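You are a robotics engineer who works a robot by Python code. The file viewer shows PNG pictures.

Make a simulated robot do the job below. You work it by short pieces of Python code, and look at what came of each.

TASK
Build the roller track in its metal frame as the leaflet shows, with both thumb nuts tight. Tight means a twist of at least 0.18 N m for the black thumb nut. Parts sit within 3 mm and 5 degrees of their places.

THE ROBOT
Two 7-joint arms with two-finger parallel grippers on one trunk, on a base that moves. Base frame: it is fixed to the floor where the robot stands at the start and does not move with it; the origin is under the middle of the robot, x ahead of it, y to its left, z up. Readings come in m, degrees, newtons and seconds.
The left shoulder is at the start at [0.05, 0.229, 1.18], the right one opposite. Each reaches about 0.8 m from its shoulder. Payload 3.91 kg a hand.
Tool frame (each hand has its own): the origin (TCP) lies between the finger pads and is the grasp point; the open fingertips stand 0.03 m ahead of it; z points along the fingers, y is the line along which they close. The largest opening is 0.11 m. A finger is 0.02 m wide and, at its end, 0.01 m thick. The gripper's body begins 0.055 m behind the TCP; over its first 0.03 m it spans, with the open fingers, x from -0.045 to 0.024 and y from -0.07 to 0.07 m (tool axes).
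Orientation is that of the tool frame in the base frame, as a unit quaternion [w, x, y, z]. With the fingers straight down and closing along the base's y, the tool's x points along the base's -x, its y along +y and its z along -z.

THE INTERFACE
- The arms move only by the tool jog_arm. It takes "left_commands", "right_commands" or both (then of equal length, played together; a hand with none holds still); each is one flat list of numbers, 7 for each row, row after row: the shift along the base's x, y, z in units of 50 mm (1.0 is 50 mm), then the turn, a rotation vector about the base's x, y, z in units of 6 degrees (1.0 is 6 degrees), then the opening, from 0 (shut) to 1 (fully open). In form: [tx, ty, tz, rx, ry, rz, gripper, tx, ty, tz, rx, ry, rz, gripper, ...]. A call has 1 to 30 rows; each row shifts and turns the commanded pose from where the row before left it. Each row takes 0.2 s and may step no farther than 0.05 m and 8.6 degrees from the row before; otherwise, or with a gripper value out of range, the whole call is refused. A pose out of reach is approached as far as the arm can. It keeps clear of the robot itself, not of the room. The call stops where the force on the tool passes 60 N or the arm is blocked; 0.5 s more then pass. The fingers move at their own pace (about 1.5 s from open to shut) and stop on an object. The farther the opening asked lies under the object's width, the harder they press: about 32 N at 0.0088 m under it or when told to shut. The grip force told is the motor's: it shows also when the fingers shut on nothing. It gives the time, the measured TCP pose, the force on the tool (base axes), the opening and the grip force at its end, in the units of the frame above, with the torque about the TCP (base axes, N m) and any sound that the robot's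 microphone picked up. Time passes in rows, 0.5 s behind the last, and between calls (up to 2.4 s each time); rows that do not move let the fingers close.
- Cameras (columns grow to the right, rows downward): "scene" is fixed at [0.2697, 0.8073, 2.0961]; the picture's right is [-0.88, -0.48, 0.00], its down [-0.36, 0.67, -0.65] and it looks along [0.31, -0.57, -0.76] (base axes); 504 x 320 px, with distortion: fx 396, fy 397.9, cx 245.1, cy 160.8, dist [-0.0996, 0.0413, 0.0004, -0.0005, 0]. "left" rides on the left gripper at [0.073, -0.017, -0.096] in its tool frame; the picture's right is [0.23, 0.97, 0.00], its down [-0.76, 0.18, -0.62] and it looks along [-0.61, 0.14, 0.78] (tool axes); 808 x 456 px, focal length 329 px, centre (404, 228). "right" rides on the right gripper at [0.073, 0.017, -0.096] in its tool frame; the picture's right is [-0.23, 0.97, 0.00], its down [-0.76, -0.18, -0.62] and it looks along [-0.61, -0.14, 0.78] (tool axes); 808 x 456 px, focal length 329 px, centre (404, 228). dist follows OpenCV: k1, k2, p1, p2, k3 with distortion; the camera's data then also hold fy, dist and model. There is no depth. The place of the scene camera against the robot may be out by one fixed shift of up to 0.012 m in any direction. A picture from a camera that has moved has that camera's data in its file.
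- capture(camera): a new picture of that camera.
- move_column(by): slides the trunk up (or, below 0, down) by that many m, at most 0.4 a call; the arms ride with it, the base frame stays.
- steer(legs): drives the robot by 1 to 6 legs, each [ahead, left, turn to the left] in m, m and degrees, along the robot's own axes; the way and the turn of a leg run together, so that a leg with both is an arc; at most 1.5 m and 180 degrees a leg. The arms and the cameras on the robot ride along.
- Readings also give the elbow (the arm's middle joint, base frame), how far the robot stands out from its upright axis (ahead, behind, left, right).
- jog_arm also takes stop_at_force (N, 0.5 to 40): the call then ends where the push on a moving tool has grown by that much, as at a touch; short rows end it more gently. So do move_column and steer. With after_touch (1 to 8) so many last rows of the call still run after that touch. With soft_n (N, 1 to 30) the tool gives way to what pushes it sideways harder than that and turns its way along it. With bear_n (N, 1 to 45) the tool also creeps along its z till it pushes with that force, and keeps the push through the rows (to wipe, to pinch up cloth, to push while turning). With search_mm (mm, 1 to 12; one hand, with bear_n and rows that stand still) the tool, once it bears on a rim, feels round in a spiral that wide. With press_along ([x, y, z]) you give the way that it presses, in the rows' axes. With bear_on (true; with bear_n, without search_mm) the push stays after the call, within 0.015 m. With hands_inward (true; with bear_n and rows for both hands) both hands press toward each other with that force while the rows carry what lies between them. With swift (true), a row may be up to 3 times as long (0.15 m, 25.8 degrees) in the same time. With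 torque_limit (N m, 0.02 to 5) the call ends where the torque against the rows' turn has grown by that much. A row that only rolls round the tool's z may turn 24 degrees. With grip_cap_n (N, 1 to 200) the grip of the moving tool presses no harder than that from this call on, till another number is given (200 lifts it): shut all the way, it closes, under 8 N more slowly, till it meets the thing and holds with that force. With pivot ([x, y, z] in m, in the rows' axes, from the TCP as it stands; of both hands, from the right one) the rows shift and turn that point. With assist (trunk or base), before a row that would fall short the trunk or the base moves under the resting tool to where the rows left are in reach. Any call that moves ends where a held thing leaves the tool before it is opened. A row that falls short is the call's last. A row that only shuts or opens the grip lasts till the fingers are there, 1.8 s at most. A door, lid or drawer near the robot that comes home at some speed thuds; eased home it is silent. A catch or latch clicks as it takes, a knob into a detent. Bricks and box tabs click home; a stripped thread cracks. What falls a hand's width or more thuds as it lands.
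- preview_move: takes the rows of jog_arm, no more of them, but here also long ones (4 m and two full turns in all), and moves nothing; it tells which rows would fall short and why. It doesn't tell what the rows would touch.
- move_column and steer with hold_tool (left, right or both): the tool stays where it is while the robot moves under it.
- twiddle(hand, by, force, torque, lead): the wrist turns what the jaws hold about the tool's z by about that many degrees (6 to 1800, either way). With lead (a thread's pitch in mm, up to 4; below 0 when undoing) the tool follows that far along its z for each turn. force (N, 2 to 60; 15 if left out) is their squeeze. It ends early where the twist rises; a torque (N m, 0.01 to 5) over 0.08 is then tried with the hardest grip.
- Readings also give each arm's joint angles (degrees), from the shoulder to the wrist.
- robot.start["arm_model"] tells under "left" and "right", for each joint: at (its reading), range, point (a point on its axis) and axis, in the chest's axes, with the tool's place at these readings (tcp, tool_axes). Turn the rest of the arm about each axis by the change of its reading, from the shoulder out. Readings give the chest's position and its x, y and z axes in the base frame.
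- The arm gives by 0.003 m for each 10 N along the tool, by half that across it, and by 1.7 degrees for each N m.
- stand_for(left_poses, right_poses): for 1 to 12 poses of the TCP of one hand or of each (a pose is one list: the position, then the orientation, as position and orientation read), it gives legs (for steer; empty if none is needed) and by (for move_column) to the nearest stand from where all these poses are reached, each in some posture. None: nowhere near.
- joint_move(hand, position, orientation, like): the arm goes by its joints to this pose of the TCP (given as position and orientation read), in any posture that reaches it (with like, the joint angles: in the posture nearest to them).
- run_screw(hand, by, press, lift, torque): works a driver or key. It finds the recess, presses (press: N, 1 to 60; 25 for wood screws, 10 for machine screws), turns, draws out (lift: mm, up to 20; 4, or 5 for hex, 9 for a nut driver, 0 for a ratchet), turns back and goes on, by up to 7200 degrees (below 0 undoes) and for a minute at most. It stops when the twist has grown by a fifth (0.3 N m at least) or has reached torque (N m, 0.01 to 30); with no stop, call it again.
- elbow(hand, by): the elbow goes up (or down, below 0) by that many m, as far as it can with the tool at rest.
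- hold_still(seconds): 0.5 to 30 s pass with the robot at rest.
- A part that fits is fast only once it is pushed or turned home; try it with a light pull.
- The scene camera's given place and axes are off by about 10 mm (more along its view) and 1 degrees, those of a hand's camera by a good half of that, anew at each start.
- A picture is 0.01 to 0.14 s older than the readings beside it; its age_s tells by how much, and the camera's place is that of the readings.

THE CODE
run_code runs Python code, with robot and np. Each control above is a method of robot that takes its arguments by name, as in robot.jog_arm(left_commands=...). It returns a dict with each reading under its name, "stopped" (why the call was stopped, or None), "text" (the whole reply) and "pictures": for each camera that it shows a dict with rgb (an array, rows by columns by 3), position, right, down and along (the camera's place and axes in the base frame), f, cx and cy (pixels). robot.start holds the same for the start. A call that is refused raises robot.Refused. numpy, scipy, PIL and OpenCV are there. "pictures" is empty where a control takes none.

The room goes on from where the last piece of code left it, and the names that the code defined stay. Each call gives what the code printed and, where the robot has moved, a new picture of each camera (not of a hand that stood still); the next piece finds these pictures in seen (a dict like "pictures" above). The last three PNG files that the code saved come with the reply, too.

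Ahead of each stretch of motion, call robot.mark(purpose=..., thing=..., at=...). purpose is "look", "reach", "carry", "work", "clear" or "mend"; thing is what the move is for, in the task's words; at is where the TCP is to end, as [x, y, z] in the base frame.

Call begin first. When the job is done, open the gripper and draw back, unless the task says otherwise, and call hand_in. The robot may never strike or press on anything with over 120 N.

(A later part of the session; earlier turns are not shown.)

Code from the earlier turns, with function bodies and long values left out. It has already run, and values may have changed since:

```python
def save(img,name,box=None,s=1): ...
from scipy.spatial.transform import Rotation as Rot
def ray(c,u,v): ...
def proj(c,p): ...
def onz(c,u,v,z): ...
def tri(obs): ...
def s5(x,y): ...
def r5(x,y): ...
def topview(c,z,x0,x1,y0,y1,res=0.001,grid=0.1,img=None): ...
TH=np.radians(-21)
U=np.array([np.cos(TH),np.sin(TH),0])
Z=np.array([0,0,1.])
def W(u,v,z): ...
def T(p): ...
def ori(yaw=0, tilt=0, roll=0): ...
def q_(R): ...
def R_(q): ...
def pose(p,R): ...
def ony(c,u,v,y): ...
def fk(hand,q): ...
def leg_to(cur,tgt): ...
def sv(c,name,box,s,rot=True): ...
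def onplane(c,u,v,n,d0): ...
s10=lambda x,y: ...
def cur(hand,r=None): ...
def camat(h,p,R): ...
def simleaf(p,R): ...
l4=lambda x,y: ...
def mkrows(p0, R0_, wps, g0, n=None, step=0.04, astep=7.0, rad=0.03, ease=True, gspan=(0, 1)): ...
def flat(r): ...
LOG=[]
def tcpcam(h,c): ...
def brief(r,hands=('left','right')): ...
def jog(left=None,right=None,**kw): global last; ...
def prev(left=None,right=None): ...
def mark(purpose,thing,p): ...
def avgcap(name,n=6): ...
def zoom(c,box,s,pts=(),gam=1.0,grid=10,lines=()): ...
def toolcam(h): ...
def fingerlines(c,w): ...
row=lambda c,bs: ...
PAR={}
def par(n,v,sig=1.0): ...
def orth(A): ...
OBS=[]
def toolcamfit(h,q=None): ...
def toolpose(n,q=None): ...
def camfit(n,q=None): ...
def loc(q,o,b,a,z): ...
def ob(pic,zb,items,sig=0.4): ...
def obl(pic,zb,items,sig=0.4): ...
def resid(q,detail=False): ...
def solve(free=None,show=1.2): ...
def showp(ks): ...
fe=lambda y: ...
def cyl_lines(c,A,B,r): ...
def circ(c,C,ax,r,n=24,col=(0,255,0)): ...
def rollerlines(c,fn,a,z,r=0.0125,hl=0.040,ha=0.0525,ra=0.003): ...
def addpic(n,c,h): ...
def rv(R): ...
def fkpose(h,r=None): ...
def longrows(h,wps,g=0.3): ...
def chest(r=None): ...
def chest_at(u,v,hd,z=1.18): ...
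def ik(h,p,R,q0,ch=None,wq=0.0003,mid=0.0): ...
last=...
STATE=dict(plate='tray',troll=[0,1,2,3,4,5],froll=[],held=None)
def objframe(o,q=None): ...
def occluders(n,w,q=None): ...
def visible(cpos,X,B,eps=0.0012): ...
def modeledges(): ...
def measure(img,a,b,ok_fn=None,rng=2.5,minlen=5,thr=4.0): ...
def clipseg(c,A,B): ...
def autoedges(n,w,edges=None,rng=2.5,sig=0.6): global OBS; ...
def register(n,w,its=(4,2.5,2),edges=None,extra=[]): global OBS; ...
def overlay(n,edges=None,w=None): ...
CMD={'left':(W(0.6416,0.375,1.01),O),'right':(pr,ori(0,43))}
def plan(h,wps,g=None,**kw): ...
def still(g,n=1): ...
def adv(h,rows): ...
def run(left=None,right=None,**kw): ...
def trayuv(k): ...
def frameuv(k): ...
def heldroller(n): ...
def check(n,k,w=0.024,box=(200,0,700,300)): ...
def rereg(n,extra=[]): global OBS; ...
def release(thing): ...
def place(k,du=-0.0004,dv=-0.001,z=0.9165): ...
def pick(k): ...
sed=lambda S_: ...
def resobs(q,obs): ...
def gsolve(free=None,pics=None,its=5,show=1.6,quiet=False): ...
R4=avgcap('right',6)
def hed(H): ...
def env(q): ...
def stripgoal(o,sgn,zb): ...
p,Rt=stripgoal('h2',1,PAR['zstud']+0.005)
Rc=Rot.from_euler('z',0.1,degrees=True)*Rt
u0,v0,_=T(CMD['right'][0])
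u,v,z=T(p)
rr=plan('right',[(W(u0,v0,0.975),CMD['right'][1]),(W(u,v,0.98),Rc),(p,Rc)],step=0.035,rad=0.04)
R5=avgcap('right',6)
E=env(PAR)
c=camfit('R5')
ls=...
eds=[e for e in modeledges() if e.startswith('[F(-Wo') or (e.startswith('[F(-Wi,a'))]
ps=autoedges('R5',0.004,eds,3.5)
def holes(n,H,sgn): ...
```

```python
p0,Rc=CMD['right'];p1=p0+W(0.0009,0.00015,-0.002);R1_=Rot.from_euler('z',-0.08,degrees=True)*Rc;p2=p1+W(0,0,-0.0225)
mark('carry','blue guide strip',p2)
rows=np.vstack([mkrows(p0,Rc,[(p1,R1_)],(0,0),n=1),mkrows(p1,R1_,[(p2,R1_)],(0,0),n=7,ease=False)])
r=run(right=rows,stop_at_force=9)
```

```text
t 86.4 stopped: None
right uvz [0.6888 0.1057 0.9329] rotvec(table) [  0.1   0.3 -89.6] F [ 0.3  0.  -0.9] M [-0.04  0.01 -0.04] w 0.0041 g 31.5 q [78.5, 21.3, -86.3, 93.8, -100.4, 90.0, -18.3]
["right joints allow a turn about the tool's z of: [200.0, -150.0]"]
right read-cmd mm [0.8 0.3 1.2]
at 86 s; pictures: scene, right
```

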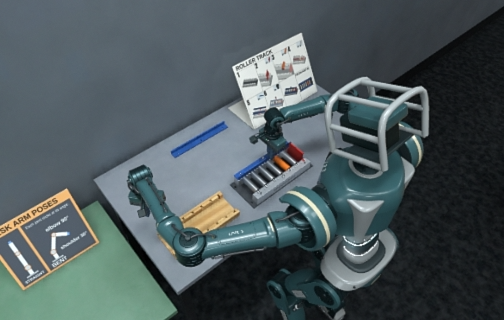

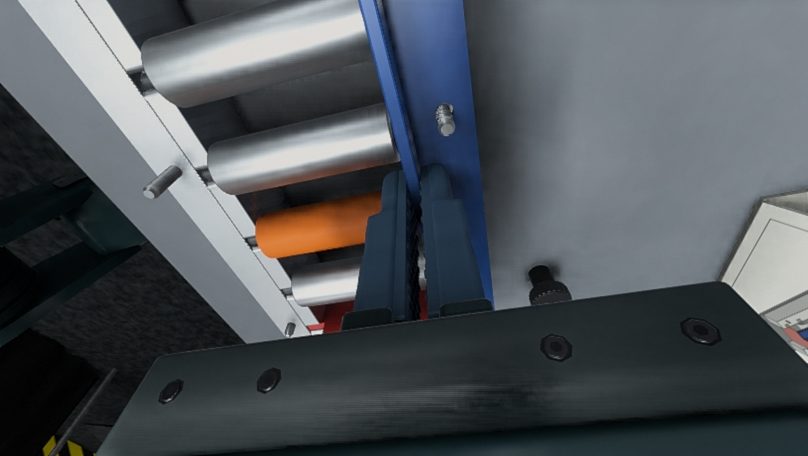

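```python
p=CMD['right'][0]+W(0,0,-0.002)
mark('work','blue guide strip',p)
r=run(right=np.vstack([plan('right',[(p,None)],n=1),still(0.0,2)]))
R6=avgcap('right',4);addpic('R6',R6,'right')
E=env(PAR);c=camfit('R6')
ls=overlay('R6')+circ(c,E['F'](PAR['Bp'],0,PAR['zstud']),Z,0.0022,col=(255,0,0))+circ(c,E['F'](-PAR['Bp'],0,PAR['zstud']),Z,0.0022,col=(255,0,0))
save(zoom(R6,(100,0,520,345),3.6,lines=ls),'a.png')
```

```text
t 87.1 stopped: None
right uvz [0.6887 0.1057 0.9328] rotvec(table) [  0.1   0.1 -89.8] F [-0.2 -1.1  3.5] M [-0.04  0.02 -0.05] w 0.0041 g 31.7 q [78.5, 21.3, -86.4, 93.9, -100.6, 89.9, -18.2]
["right joints allow a turn about the tool's z of: [200.0, -150.0]"]
right read-cmd mm [0.6 0.3 3.1]
at 87 s; pictures: scene, a.png
```

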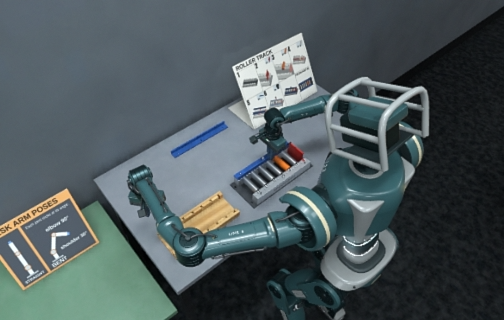

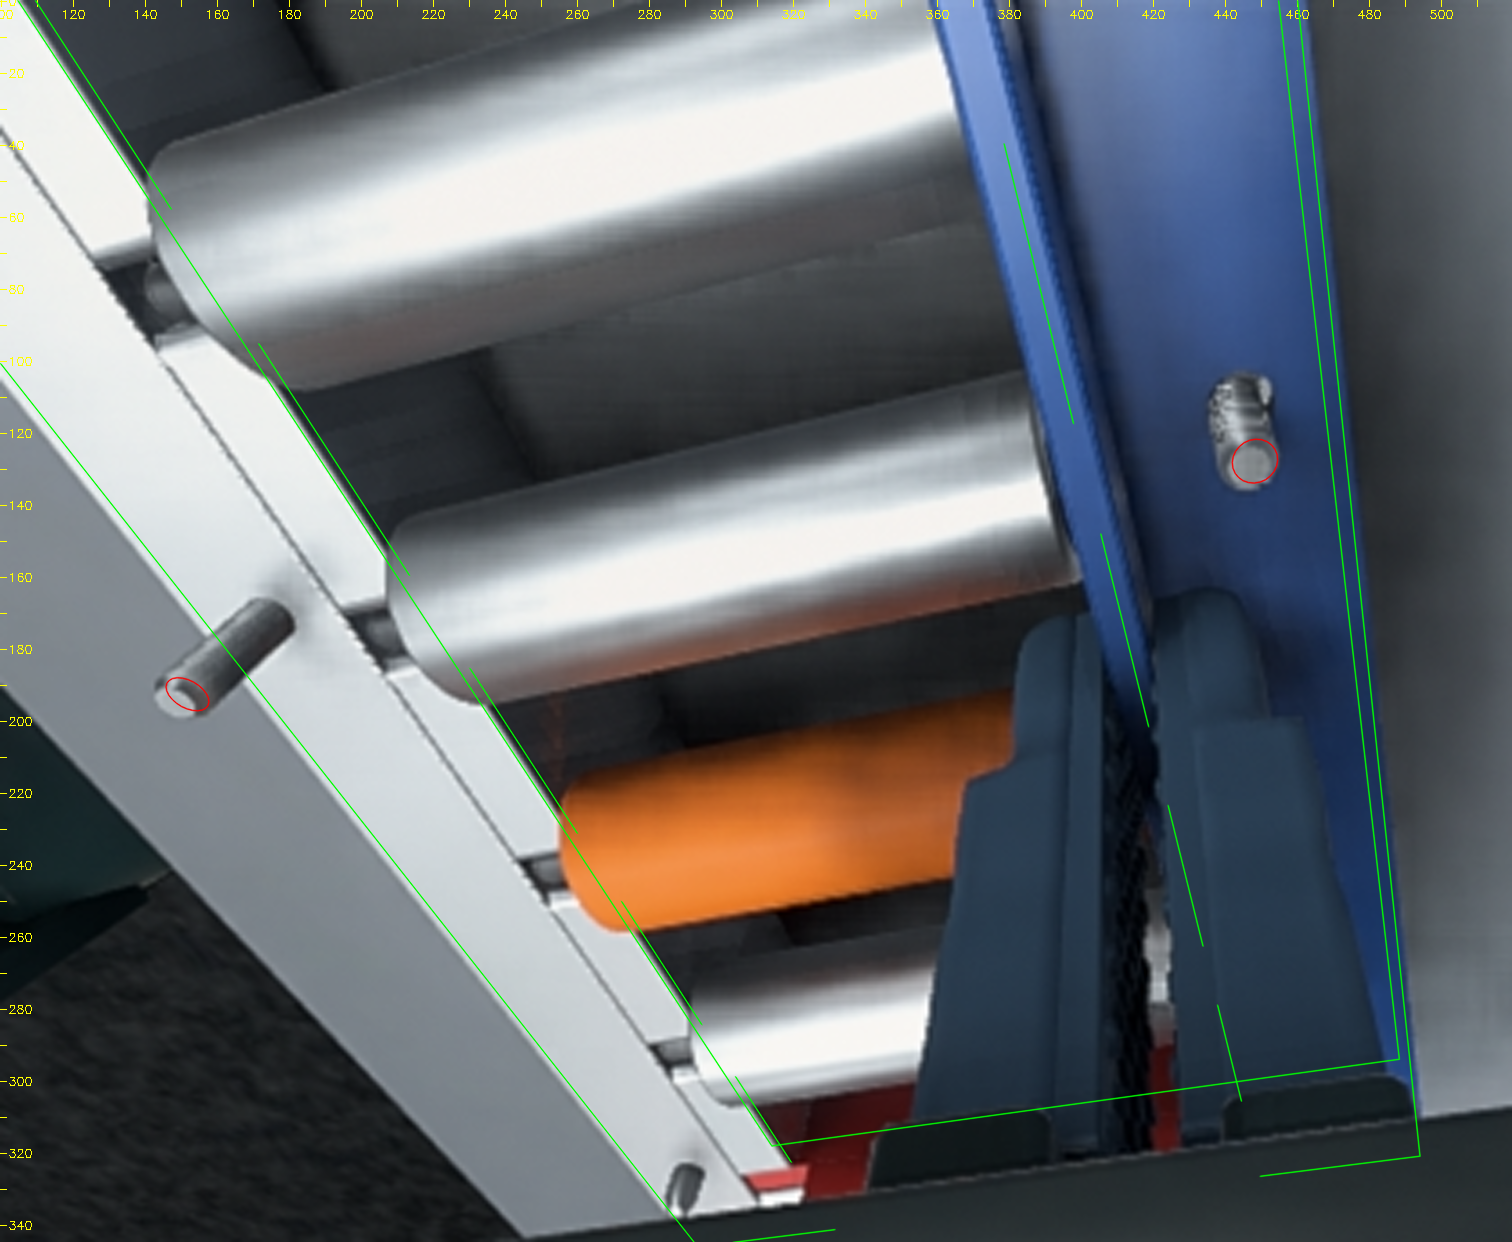

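```python
mark('clear','blue guide strip',CMD['right'][0])
r=run(right=still(0.13))
u0,v0,_=T(CMD['right'][0]);p=W(0.757,-0.02,0.99)
mark('clear','blue guide strip',p)
r=run(right=plan('right',[(W(u0,v0,0.99),None),(p,ori(-90))],0.37,gspan=(0.4,1)))
```

```text
t 88.1 stopped: None
right uvz [0.6887 0.1057 0.9328] rotvec(table) [  0.1   0.3 -89.8] F [ 0.3  0.9 -0.7] M [ 0.02 -0.    0.  ] w 0.0139 g 0.1 q [78.5, 21.3, -86.4, 93.9, -100.5, 90.0, -18.2]
["right joints allow a turn about the tool's z of: [200.0, -150.0]"]
right read-cmd mm [0.7 0.4 3.1]
t 90.1 stopped: None
right uvz [ 0.7576 -0.019   0.9913] rotvec(table) [  0.1   0.  -89.9] F [-0.3 -0.  -0.9] M [-0.02  0.02 -0.01] w 0.0407 g 0.0 q [84.1, 34.5, -81.6, 86.0, -95.3, 94.6, -39.2]
["right joints allow a turn about the tool's z of: [210.0, -130.0]"]
right read-cmd mm [0.6 1.  1.3]
at 90 s; pictures: scene, right
```

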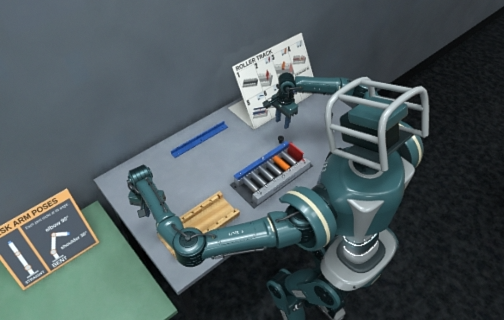

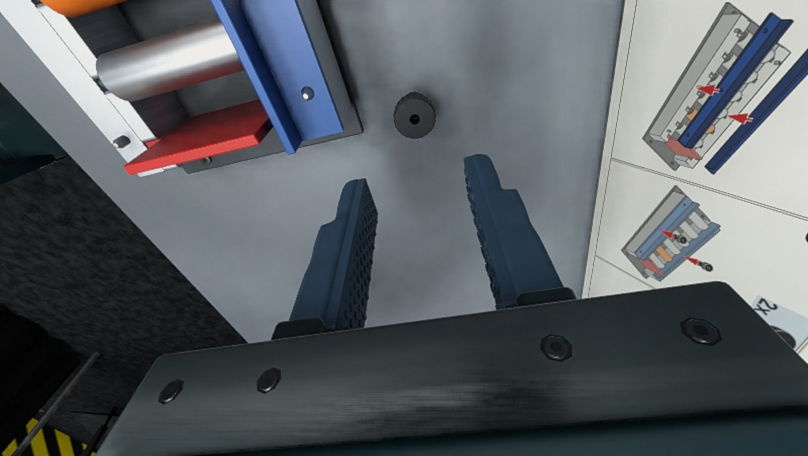

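```python
R7=avgcap('right',6);addpic('R7',R7,'right')
c0,A0=chest();h0=np.degrees(np.arctan2(A0[1,0],A0[0,0]));print(c0,h0,T(c0));HOME=(c0[0],c0[1],h0)
tg=W(0.253,0.148,0);lg=leg_to(HOME,(tg[0],tg[1],h0-40));print(lg)
def drive(lg):
    global last
    ca,Aa=chest();last=robot.steer(legs=[lg]);LOG.append(last);brief(last);cb,Ab=chest()
    ha=np.arctan2(Aa[1,0],Aa[0,0]);hb=np.arctan2(Ab[1,0],Ab[0,0]);D=Rot.from_euler('z',hb-ha)
    for h in CMD:
        p,R=CMD[h];d=D.apply(p-ca)+cb;d[2]=p[2];CMD[h]=(d,D*R);print(h,'read-cmd',(T(cur(h)[0]-d)*1000).round(1),rv(CMD[h][1]))
    print('chest',T(cb),np.degrees(hb-TH))
mark('reach','blue guide strip',W(0.939,0.208,0.98))
drive(lg)
```

```text
[0.2754 0.0541 1.1828] -21.070421189675752 [0.2377 0.1492 1.1828]
[0.01506812198950521, 0.004200084967622265, -40.0]
t 92.5 stopped: None
left uvz [0.9381 0.1978 0.9816] rotvec(table) [ -0.1   0.1 -90.4] F [ 1.4 -0.5  0.7] M [ 0.01  0.01 -0.01] w 0.0218 g 0.0 q [87.3, 67.5, -88.5, 75.2, 89.3, -88.8, -42.1]
right uvz [ 0.5381 -0.3177  0.9907] rotvec(table) [   0.1    0.  -130.5] F [-0.4 -0.5  0.2] M [-0.04 -0.    0.  ] w 0.0407 g 0.0 q [84.1, 34.4, -81.6, 86.1, -95.3, 94.6, -39.1]
left read-cmd [-1.2 -1.5  1.6] [  0.     0.   -90.61]
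right read-cmd [0.8 1.  0.7] [  -0.     -0.   -130.61]
chest [0.2532 0.1477 1.1838] -40.679454426897465
at 93 s; pictures: scene, right, left
```

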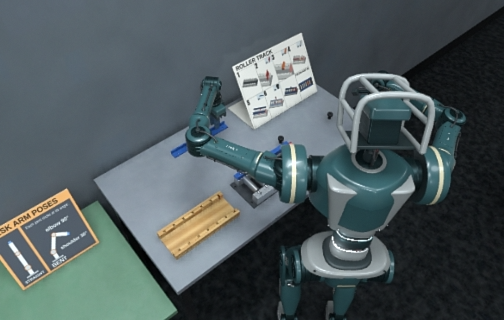

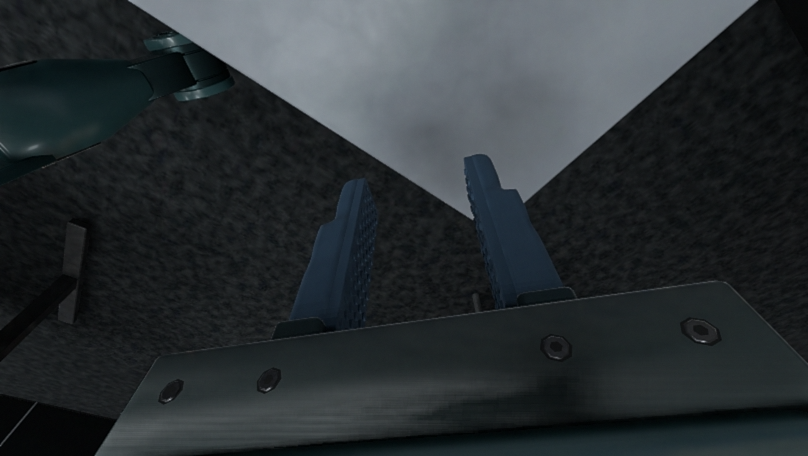

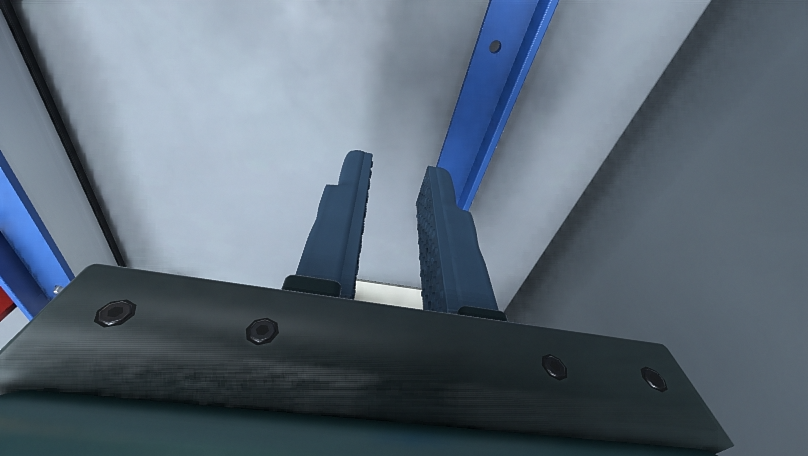

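```python
L17=avgcap('left',6);addpic('L17',L17,'left')
E=env(PAR);c=camfit('L17')
e1=['[S1(bf,-Ls,zt+hfl),S1(bf,Ls,zt+hfl)]','[S1(bf-tf,-Ls,zt+hfl),S1(bf-tf,Ls,zt+hfl)]','[S1(-be,-Ls,zt+ts),S1(-be,Ls,zt+ts)]']
save(zoom(L17,(410,0,590,230),6,gam=0.8,lines=overlay('L17',e1),pts=proj(c,[E['S1'](0,0,PAR['zt']+PAR['ts'])])),'a.png')
save(zoom(L17,(0,0,160,330),4,lines=overlay('L17')),'b.png')
print(T(onz(c,709,1,PAR['zt'])),T(onz(c,507,311,PAR['zt'])))
```

```text
[1.0993 0.2916 0.8515] [1.1046 0.0044 0.8515]
at 93 s; pictures: a.png, b.png
```

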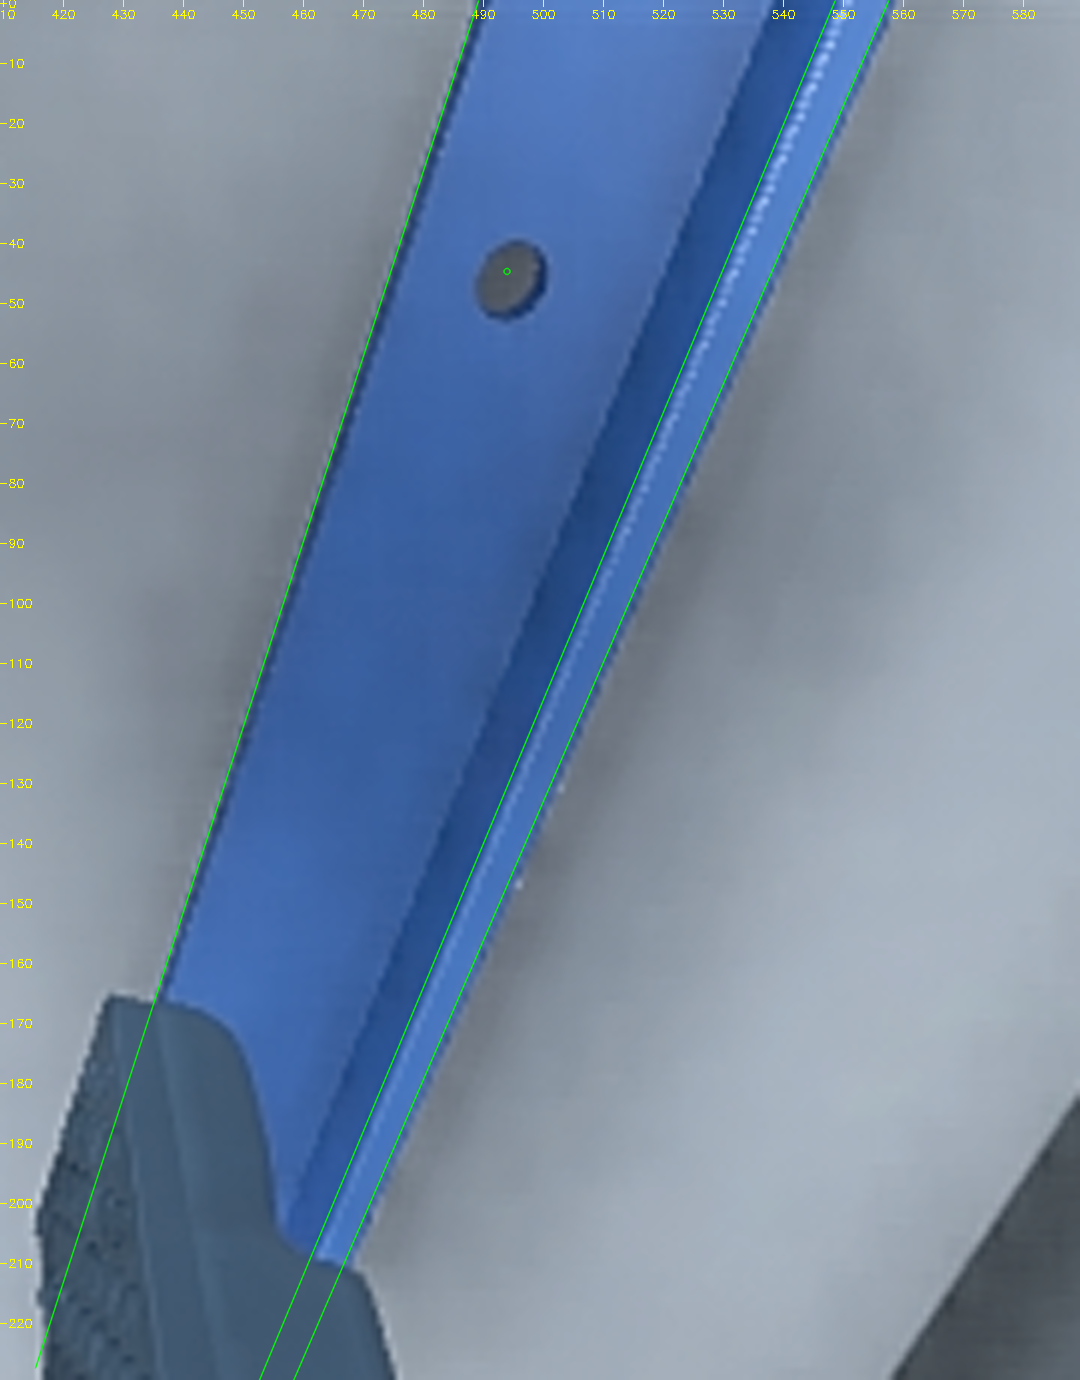

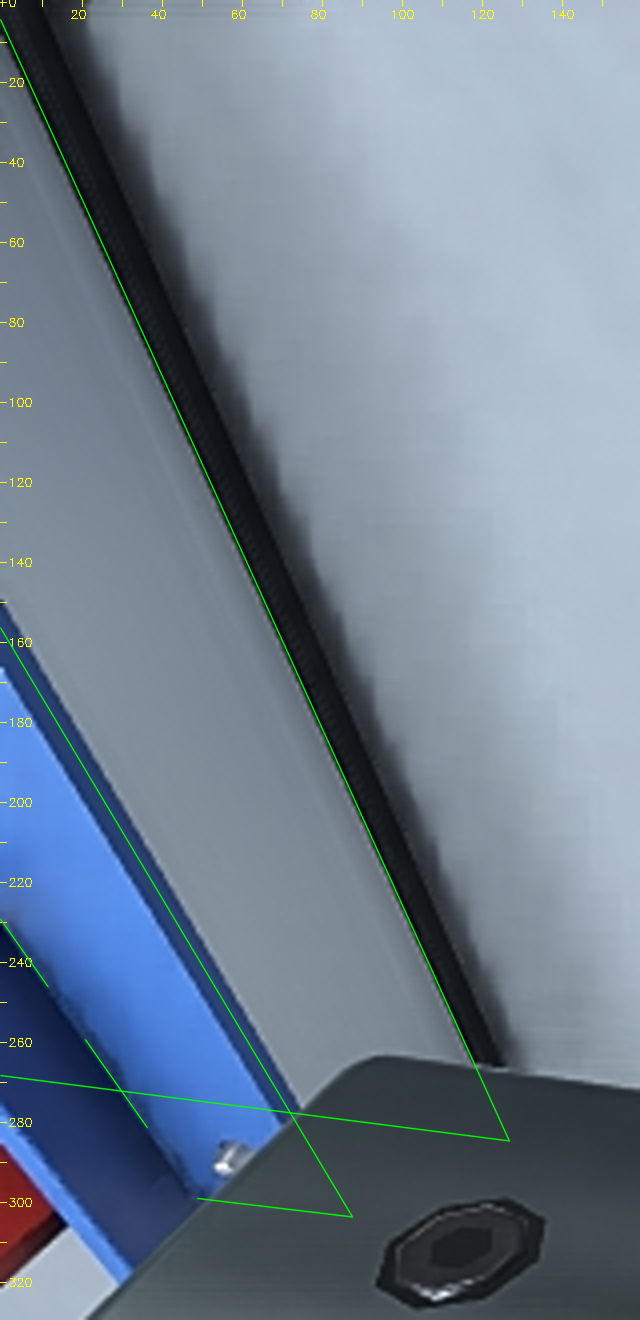

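```python
ob('L17',(410,0,6),[((512,280),'S1(0,0,zt+ts)')],0.4)
obl('L17',(410,0,6),[((887,6),e1[0]),((353,1262),e1[0]),((835,6),e1[1]),((315,1255),e1[1]),((485,6),e1[2]),((166,1000),e1[2])],0.5)
gsolve(['s1u','s1v','s1y']+['L17_'+a+k for a in 'tr' for k in 'xyz'],pics=('L17','R1','R2'),show=1.2);showp('s1u s1v s1y')
pt,M=toolpose('L17');print('tool',T(pt),rv(Rot.from_matrix(M)),'cmd',T(CMD['left'][0]),rv(CMD['left'][1]))
E=env(PAR)
g=E['S1'](PAR['bf']-PAR['tf']/2,-0.027,0.888);print(T(g))
off=0.5*(pt-CMD['left'][0])+0.5*(cur('left')[0]-CMD['left'][0]);print(T(off))
p=g-off;Rg=ori(-90+np.degrees(PAR['s1y'])-0.2)
rl=np.vstack([plan('left',[(p+W(0,0,0.04),Rg),(p,Rg)],step=0.025),still(0.0)])
ph_,Rt=E['F'](-PAR['Bp'],0,0.956)+W(0.0166,-0.027,0),ori(-90)
prev(left=longrows('left',[(p,Rg),(p+W(0,0,0.09),Rg),(ph_+W(0,0,0.025),Rt),(ph_-W(0,0,0.026),Rt)]))
print(ik('left',ph_,Rt,np.array(last['left_joint angles']),mid=0.03))
```

```text
rms px 0.431
   R1 F(Bp,0,zstud) [1.3 0.7]
s1u=988.61(0.41), s1v=244.87(0.29), s1y=-0.68(2.66)
tool [0.9395 0.1982 0.9796] [ -0.1    0.09 -90.53] cmd [0.9393 0.1994 0.98  ] [  0.     0.   -90.61]
[1.0052 0.2179 0.888 ]
[-0.0005 -0.0013  0.0006]
every row is in reach
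(array([ 88.1307,  59.4936, -97.5704, 140.3711,  82.2951, -84.9095,  31.97  ]), np.float64(6.139861285543007e-05), np.float64(0.006784047183701079))
at 93 s; pictures: scene
```

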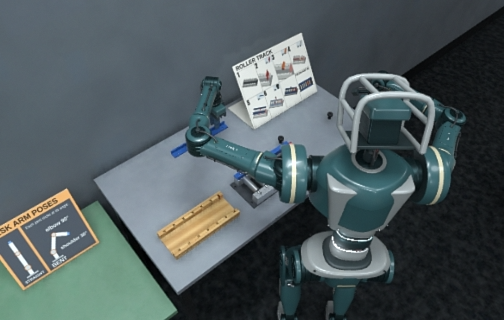

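```python
mark('reach','blue guide strip',p)
r=run(left=rl)
L18=avgcap('left',6);addpic('L18',L18,'left')
save(zoom(L18,(300,0,480,320),4.5,gam=0.7),'a.png')
```

```text
t 95.2 stopped: None
left uvz [1.0061 0.2179 0.8881] rotvec(table) [ -0.3   0.1 -89.9] F [ 0.1 -0.1  0.6] M [ 0.01 -0.02 -0.01] w 0.0041 g 32.5 q [76.4, 54.7, -87.4, 43.9, 90.9, -78.6, -60.4]
["left joints allow a turn about the tool's z of: [110.0, -230.0]"]
left read-cmd mm [ 0.5 -1.3  0.7]
at 95 s; pictures: scene, left, a.png
```

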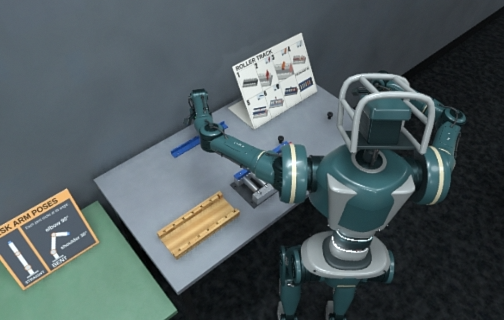

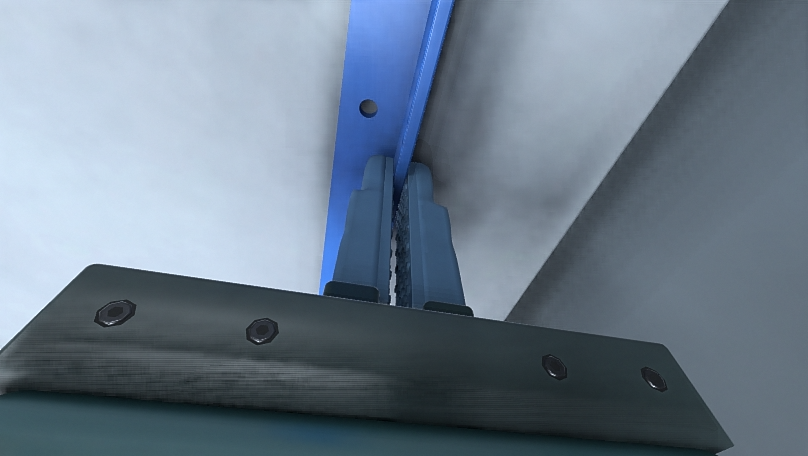

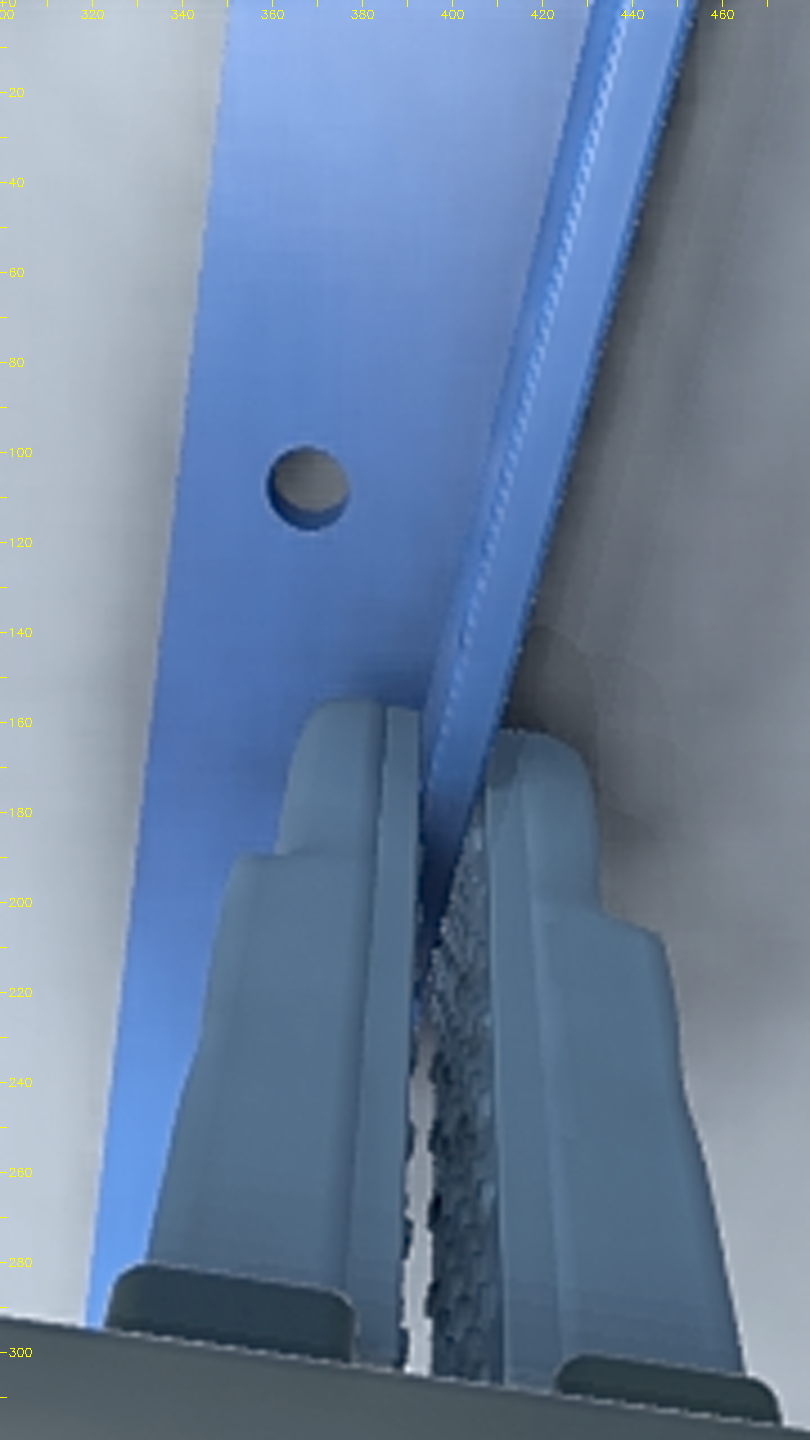

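```python
par('h1x',0.027,0.01);par('h1y',-0.0166,0.003);par('h1z',0.036,0.002);par('h1a',0,0.01);par('h1b',0,0.004);par('h1c',0,0.02)
h=hed('H1')
ob('left',(300,0,4.5),[((308,488),'H1(0,0,ts)')],0.3)
obl('left',(300,0,4.5),[((697,3),h[0]),((498,728),h[0]),((623,3),h[1]),((441,728),h[1]),((229,3),h[2]),((86,1320),h[2])],0.5)
OBS.append(('L18','eq',None,compile("TP('L18',H1(0,0,0))[2]-zt",'holez','eval'),0.0003))
OBS.append(('x','eq',None,compile("H1(bf-tf/2,-0.027,0.013)[1]",'centred','eval'),0.0003))
ks=['h1'+k for k in 'xyzabc']+['L18_'+a+k for a in 'tr' for k in 'xyz']
gsolve(ks,pics=('left','L18','x'),show=1.2);showp(ks)
p,Rt=stripgoal('h1',-1,PAR['zstud']+0.005);print(T(p),rv(Rt))
p=p-W(0,-0.0008,0.0003);Rc=Rot.from_euler('z',-0.2,degrees=True)*Rt
u0,v0,_=T(CMD['left'][0]);u,v,z=T(p)
rl=plan('left',[(W(u0-0.01,v0,0.985),CMD['left'][1]),(W(0.84,0.19,0.985),Rc),(W(u,v,0.985),Rc),(p,Rc)],step=0.035,rad=0.04)
prev(left=rl)
```

```text
rms px 0.215
h1x=26.60(0.22), h1y=-16.52(0.09), h1z=35.90(0.53), h1a=-3.58(7.35), h1b=0.87(3.89), h1c=-1.32(1.84), L18_tx=0.00(0.60), L18_ty=0.00(0.60), L18_tz=0.29(0.50), L18_rx=0.10(2.00), L18_ry=0.02(2.00), L18_rz=0.00(2.00)
[0.5988 0.1068 0.9554] [  0.     0.   -89.89]
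every row is in reach
at 95 s; pictures: scene
```

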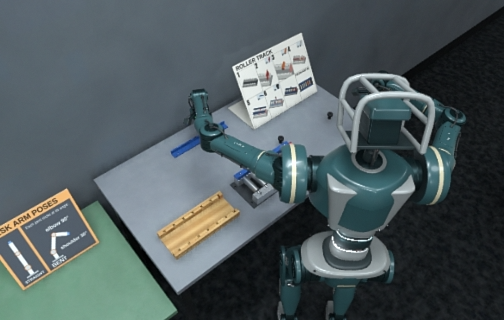

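```python
mark('carry','blue guide strip',p)
r=run(left=rl)
L19=avgcap('left',6);addpic('L19',L19,'left')
E=env(PAR);c=camfit('L19')
ls=overlay('L19')
ls+=circ(c,E['F'](PAR['Bp'],0,PAR['zstud']),Z,0.0022,col=(255,0,0))+circ(c,E['F'](-PAR['Bp'],0,PAR['zstud']),Z,0.0022,col=(255,0,0))
save(zoom(L19,(400,0,760,345),4.2,lines=ls),'a.png')
save(zoom(L19,(348,88,388,128),16,gam=0.7,lines=ls),'b.png')
save(zoom(L19,(300,0,480,320),4.5,gam=0.7),'c.png')
```

```text
t 99.3 stopped: None
left uvz [0.597  0.1056 0.9552] rotvec(table) [ -0.4   0.2 -89.9] F [ 0.1 -0.4 -0.7] M [-0.03 -0.01  0.  ] w 0.0041 g 32.4 q [83.8, 60.0, -92.6, 140.6, 82.0, -87.1, 31.5]
["left joints allow a turn about the tool's z of: [200.0, -140.0]"]
left read-cmd mm [-1.7 -2.1  0.1]
at 99 s; pictures: scene, left, a.png, b.png, c.png
```

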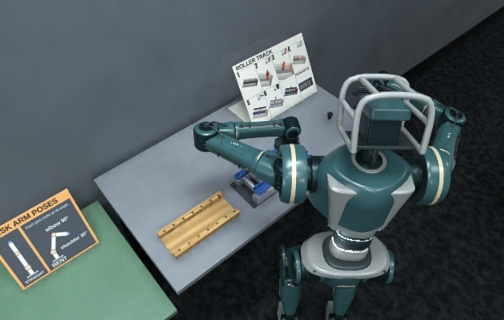

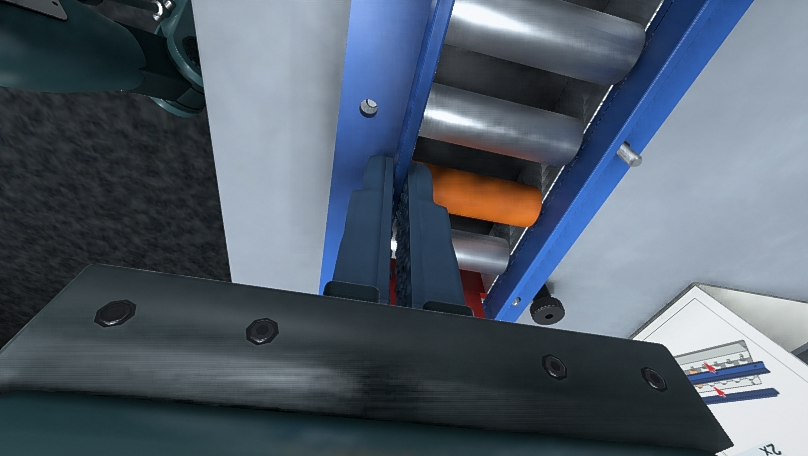

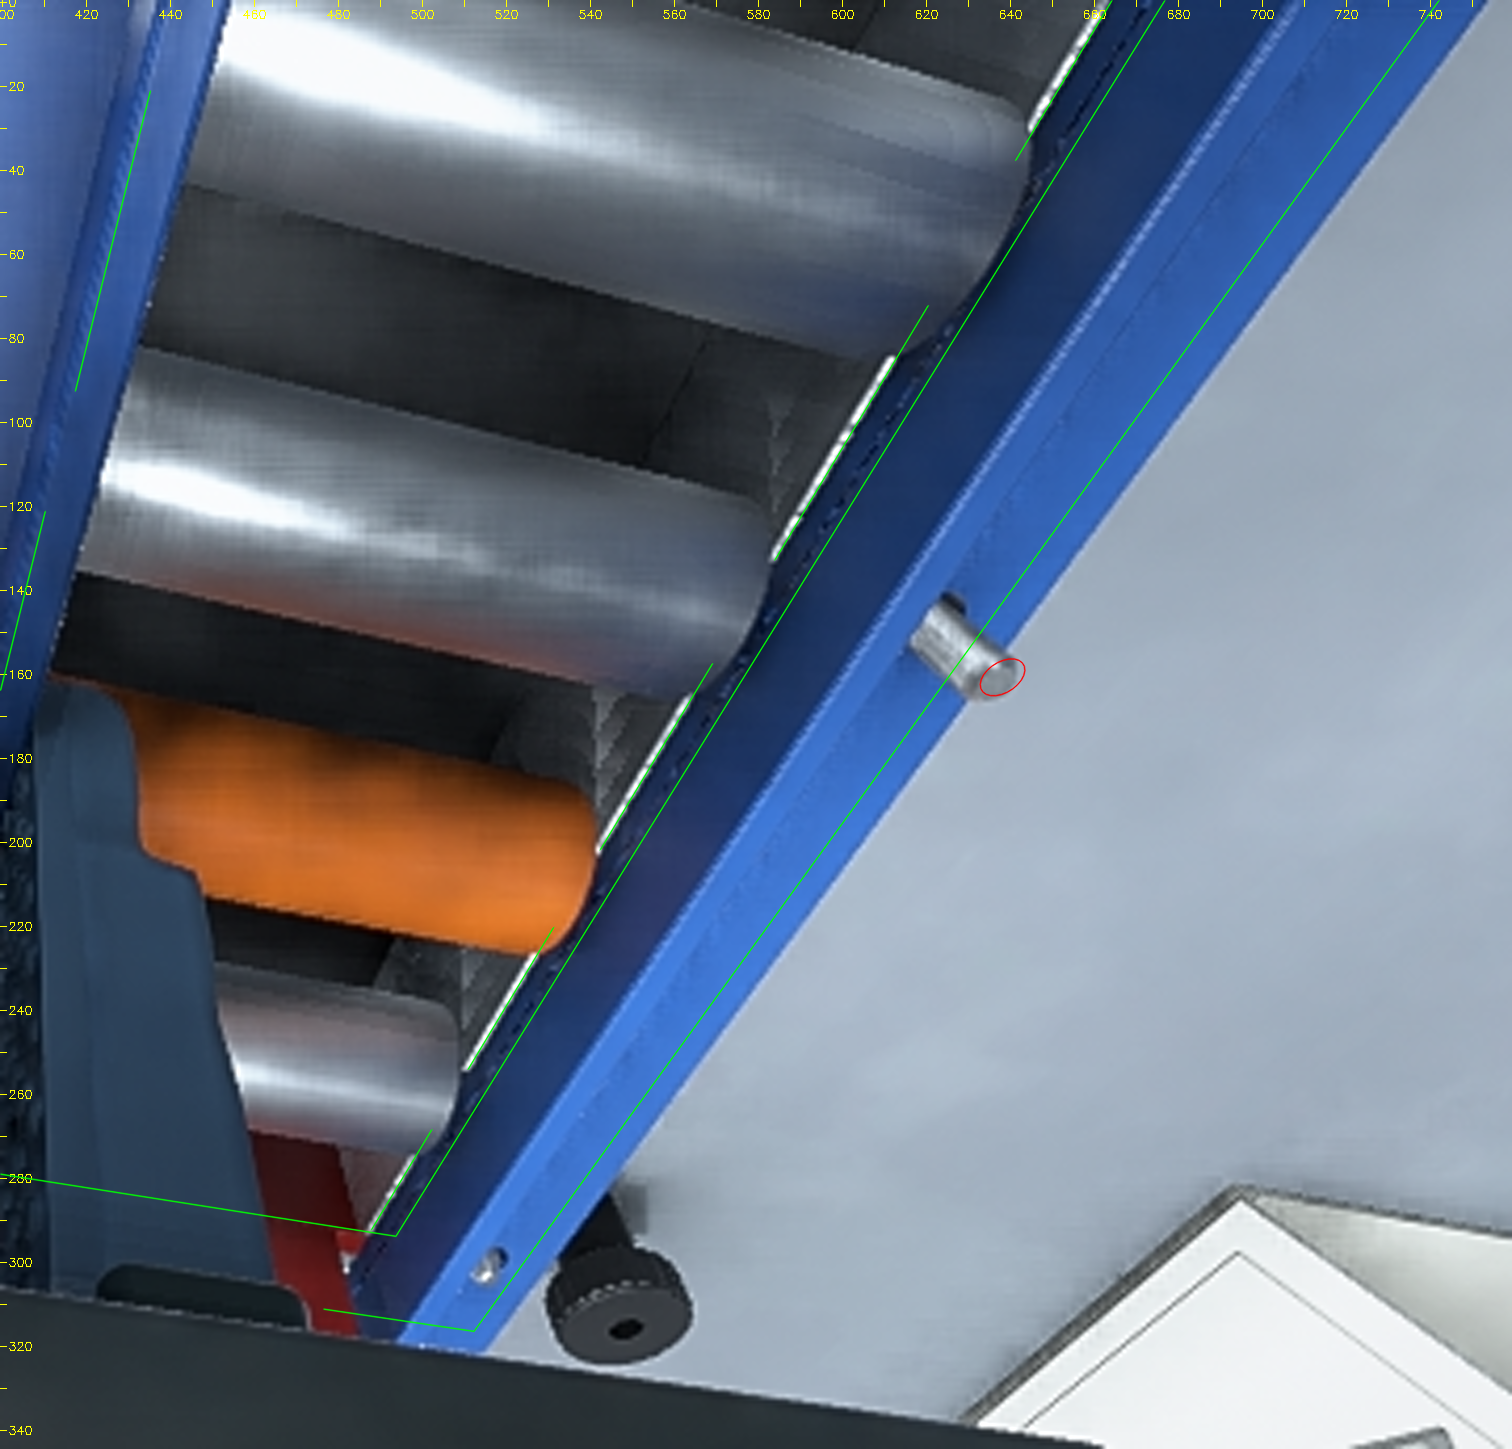

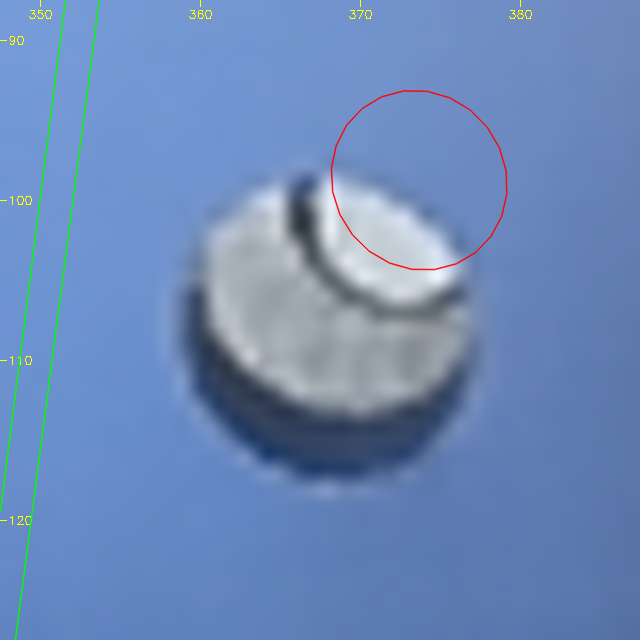

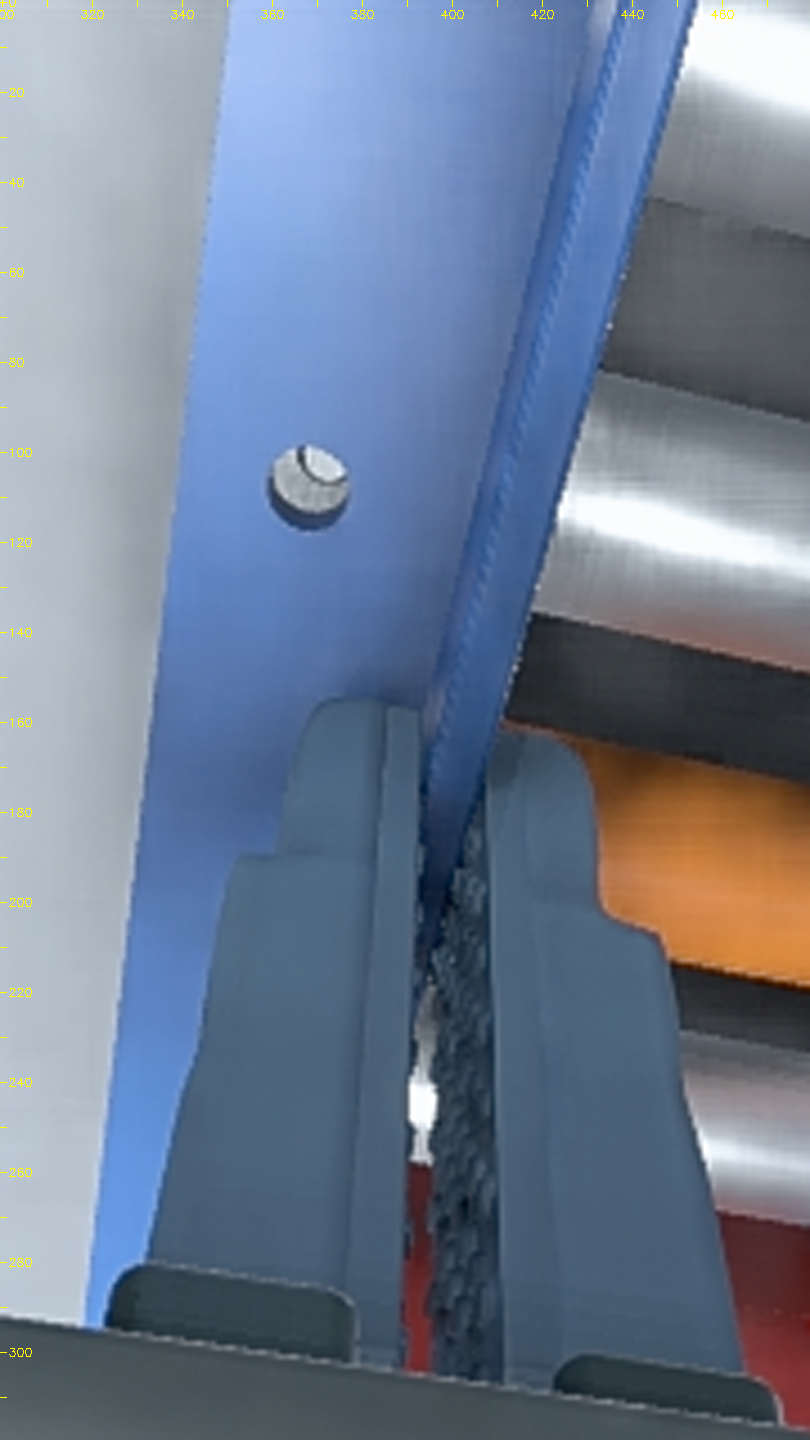

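```python
ob('L19',(348,88,16),[((402,216),'F(-Bp,0,zstud)')],0.4)
ob('L19',(400,0,4.2),[((999,678),'F(Bp,0,zstud)'),((484,1275),'F(Bp,-Lpin,zpin)'),((626,1329),'W(n1u,n1v,zt+hnut)')],0.6)
ed='[F(Wi,-Lr,zr),F(Wi,Lr,zr)]'
obl('L19',(400,0,4.2),[((1107,3),ed),((892,360),ed),((775,557),ed),((600,848),ed),((468,1068),ed),((371,1229),ed)],0.6)
gsolve(['L19_'+a+k for a in 'tr' for k in 'xyz'],pics=('L19',),show=0.7)
hh=holes('L19','H1',-1)
```

```text
rms px 0.439
   L19 F(Bp,0,zstud) [-0.5  0.7]
   L19 W(n1u,n1v,zt+hnut) [0.7 0.5]
tool [0.5977 0.1062 0.9544] [ -0.46  -0.02 -90.06]
-0.12 [-1.52 -0.78 24.01]
0 [-1.16 -0.78 23.47]
0.12 [-0.8  -0.78 22.93]
at 99 s; pictures: none, as the robot has not moved
```

```python
p0,Rc=CMD['left'];p1=p0+W(0.0012,0.0007,-0.0015);R1_=Rot.from_rotvec(0.2*U+0.16*Z,degrees=True)*Rc;p2=p1+W(0,0,-0.0232)
mark('carry','blue guide strip',p2)
rows=np.vstack([mkrows(p0,Rc,[(p1,R1_)],(0,0),n=1),mkrows(p1,R1_,[(p2+W(0,0,0.002),R1_)],(0,0),n=6,ease=False),mkrows(p2+W(0,0,0.002),R1_,[(p2,R1_)],(0,0),n=1)])
r=run(left=rows,stop_at_force=9)
```

```text
t 101.4 stopped: stopped in row 8 (left hand): the force on the tool changed by as much as was asked; the commanded pose now lies on the row's line, as far along as the tool got
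left uvz [0.599  0.1063 0.9375] rotvec(table) [  0.4   0.5 -90. ] F [-2.3 -2.5  0.4] M [0.   0.04 0.06] w 0.0041 g 31.5 q [81.2, 59.4, -94.3, 139.4, 78.4, -86.3, 31.3]
["left joints allow a turn about the tool's z of: [200.0, -140.0]", "stopped in row 8 (left hand): the force on the tool changed by as much as was asked; the commanded pose now lies on the row's line, as far along as the tool got"]
CMD on line [0.5996 0.1081 0.9376]
at 101 s; pictures: scene, left
```

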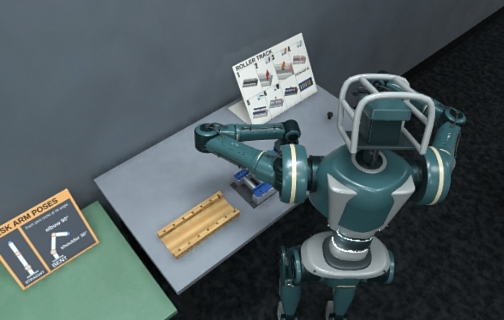

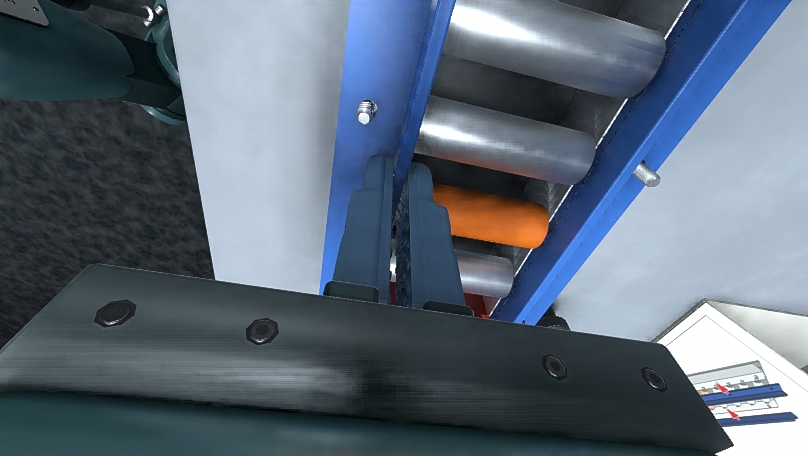

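```python
L20=avgcap('left',6);addpic('L20',L20,'left')
E=env(PAR);c=camfit('L20')
ls=overlay('L20')
ls+=circ(c,E['F'](PAR['Bp'],0,PAR['zstud']),Z,0.0022,col=(255,0,0))+circ(c,E['F'](-PAR['Bp'],0,PAR['zstud']),Z,0.0022,col=(255,0,0))
save(zoom(L20,(420,0,780,345),4.2,lines=ls),'a.png')
save(np.hstack([zoom(L20,(348,88,388,128),16,lines=ls),zoom(L20,(348,88,388,128),16)]),'b.png')
save(np.hstack([zoom(L20,(300,0,480,320),4.5,gam=0.7),zoom(L19,(300,0,480,320),4.5,gam=0.7)]),'c.png')
r=robot.hold_still(seconds=0.6);last=r;brief(r,['left'])
```

```text
t 102.0 stopped: None
left uvz [0.599  0.1064 0.9376] rotvec(table) [  0.3   0.6 -89.8] F [-1.3 -3.5  0.2] M [0.14 0.08 0.02] w 0.0041 g 32.2 q [81.2, 59.7, -94.2, 139.4, 78.6, -86.1, 31.1]
at 102 s; pictures: scene, a.png, b.png, c.png
```

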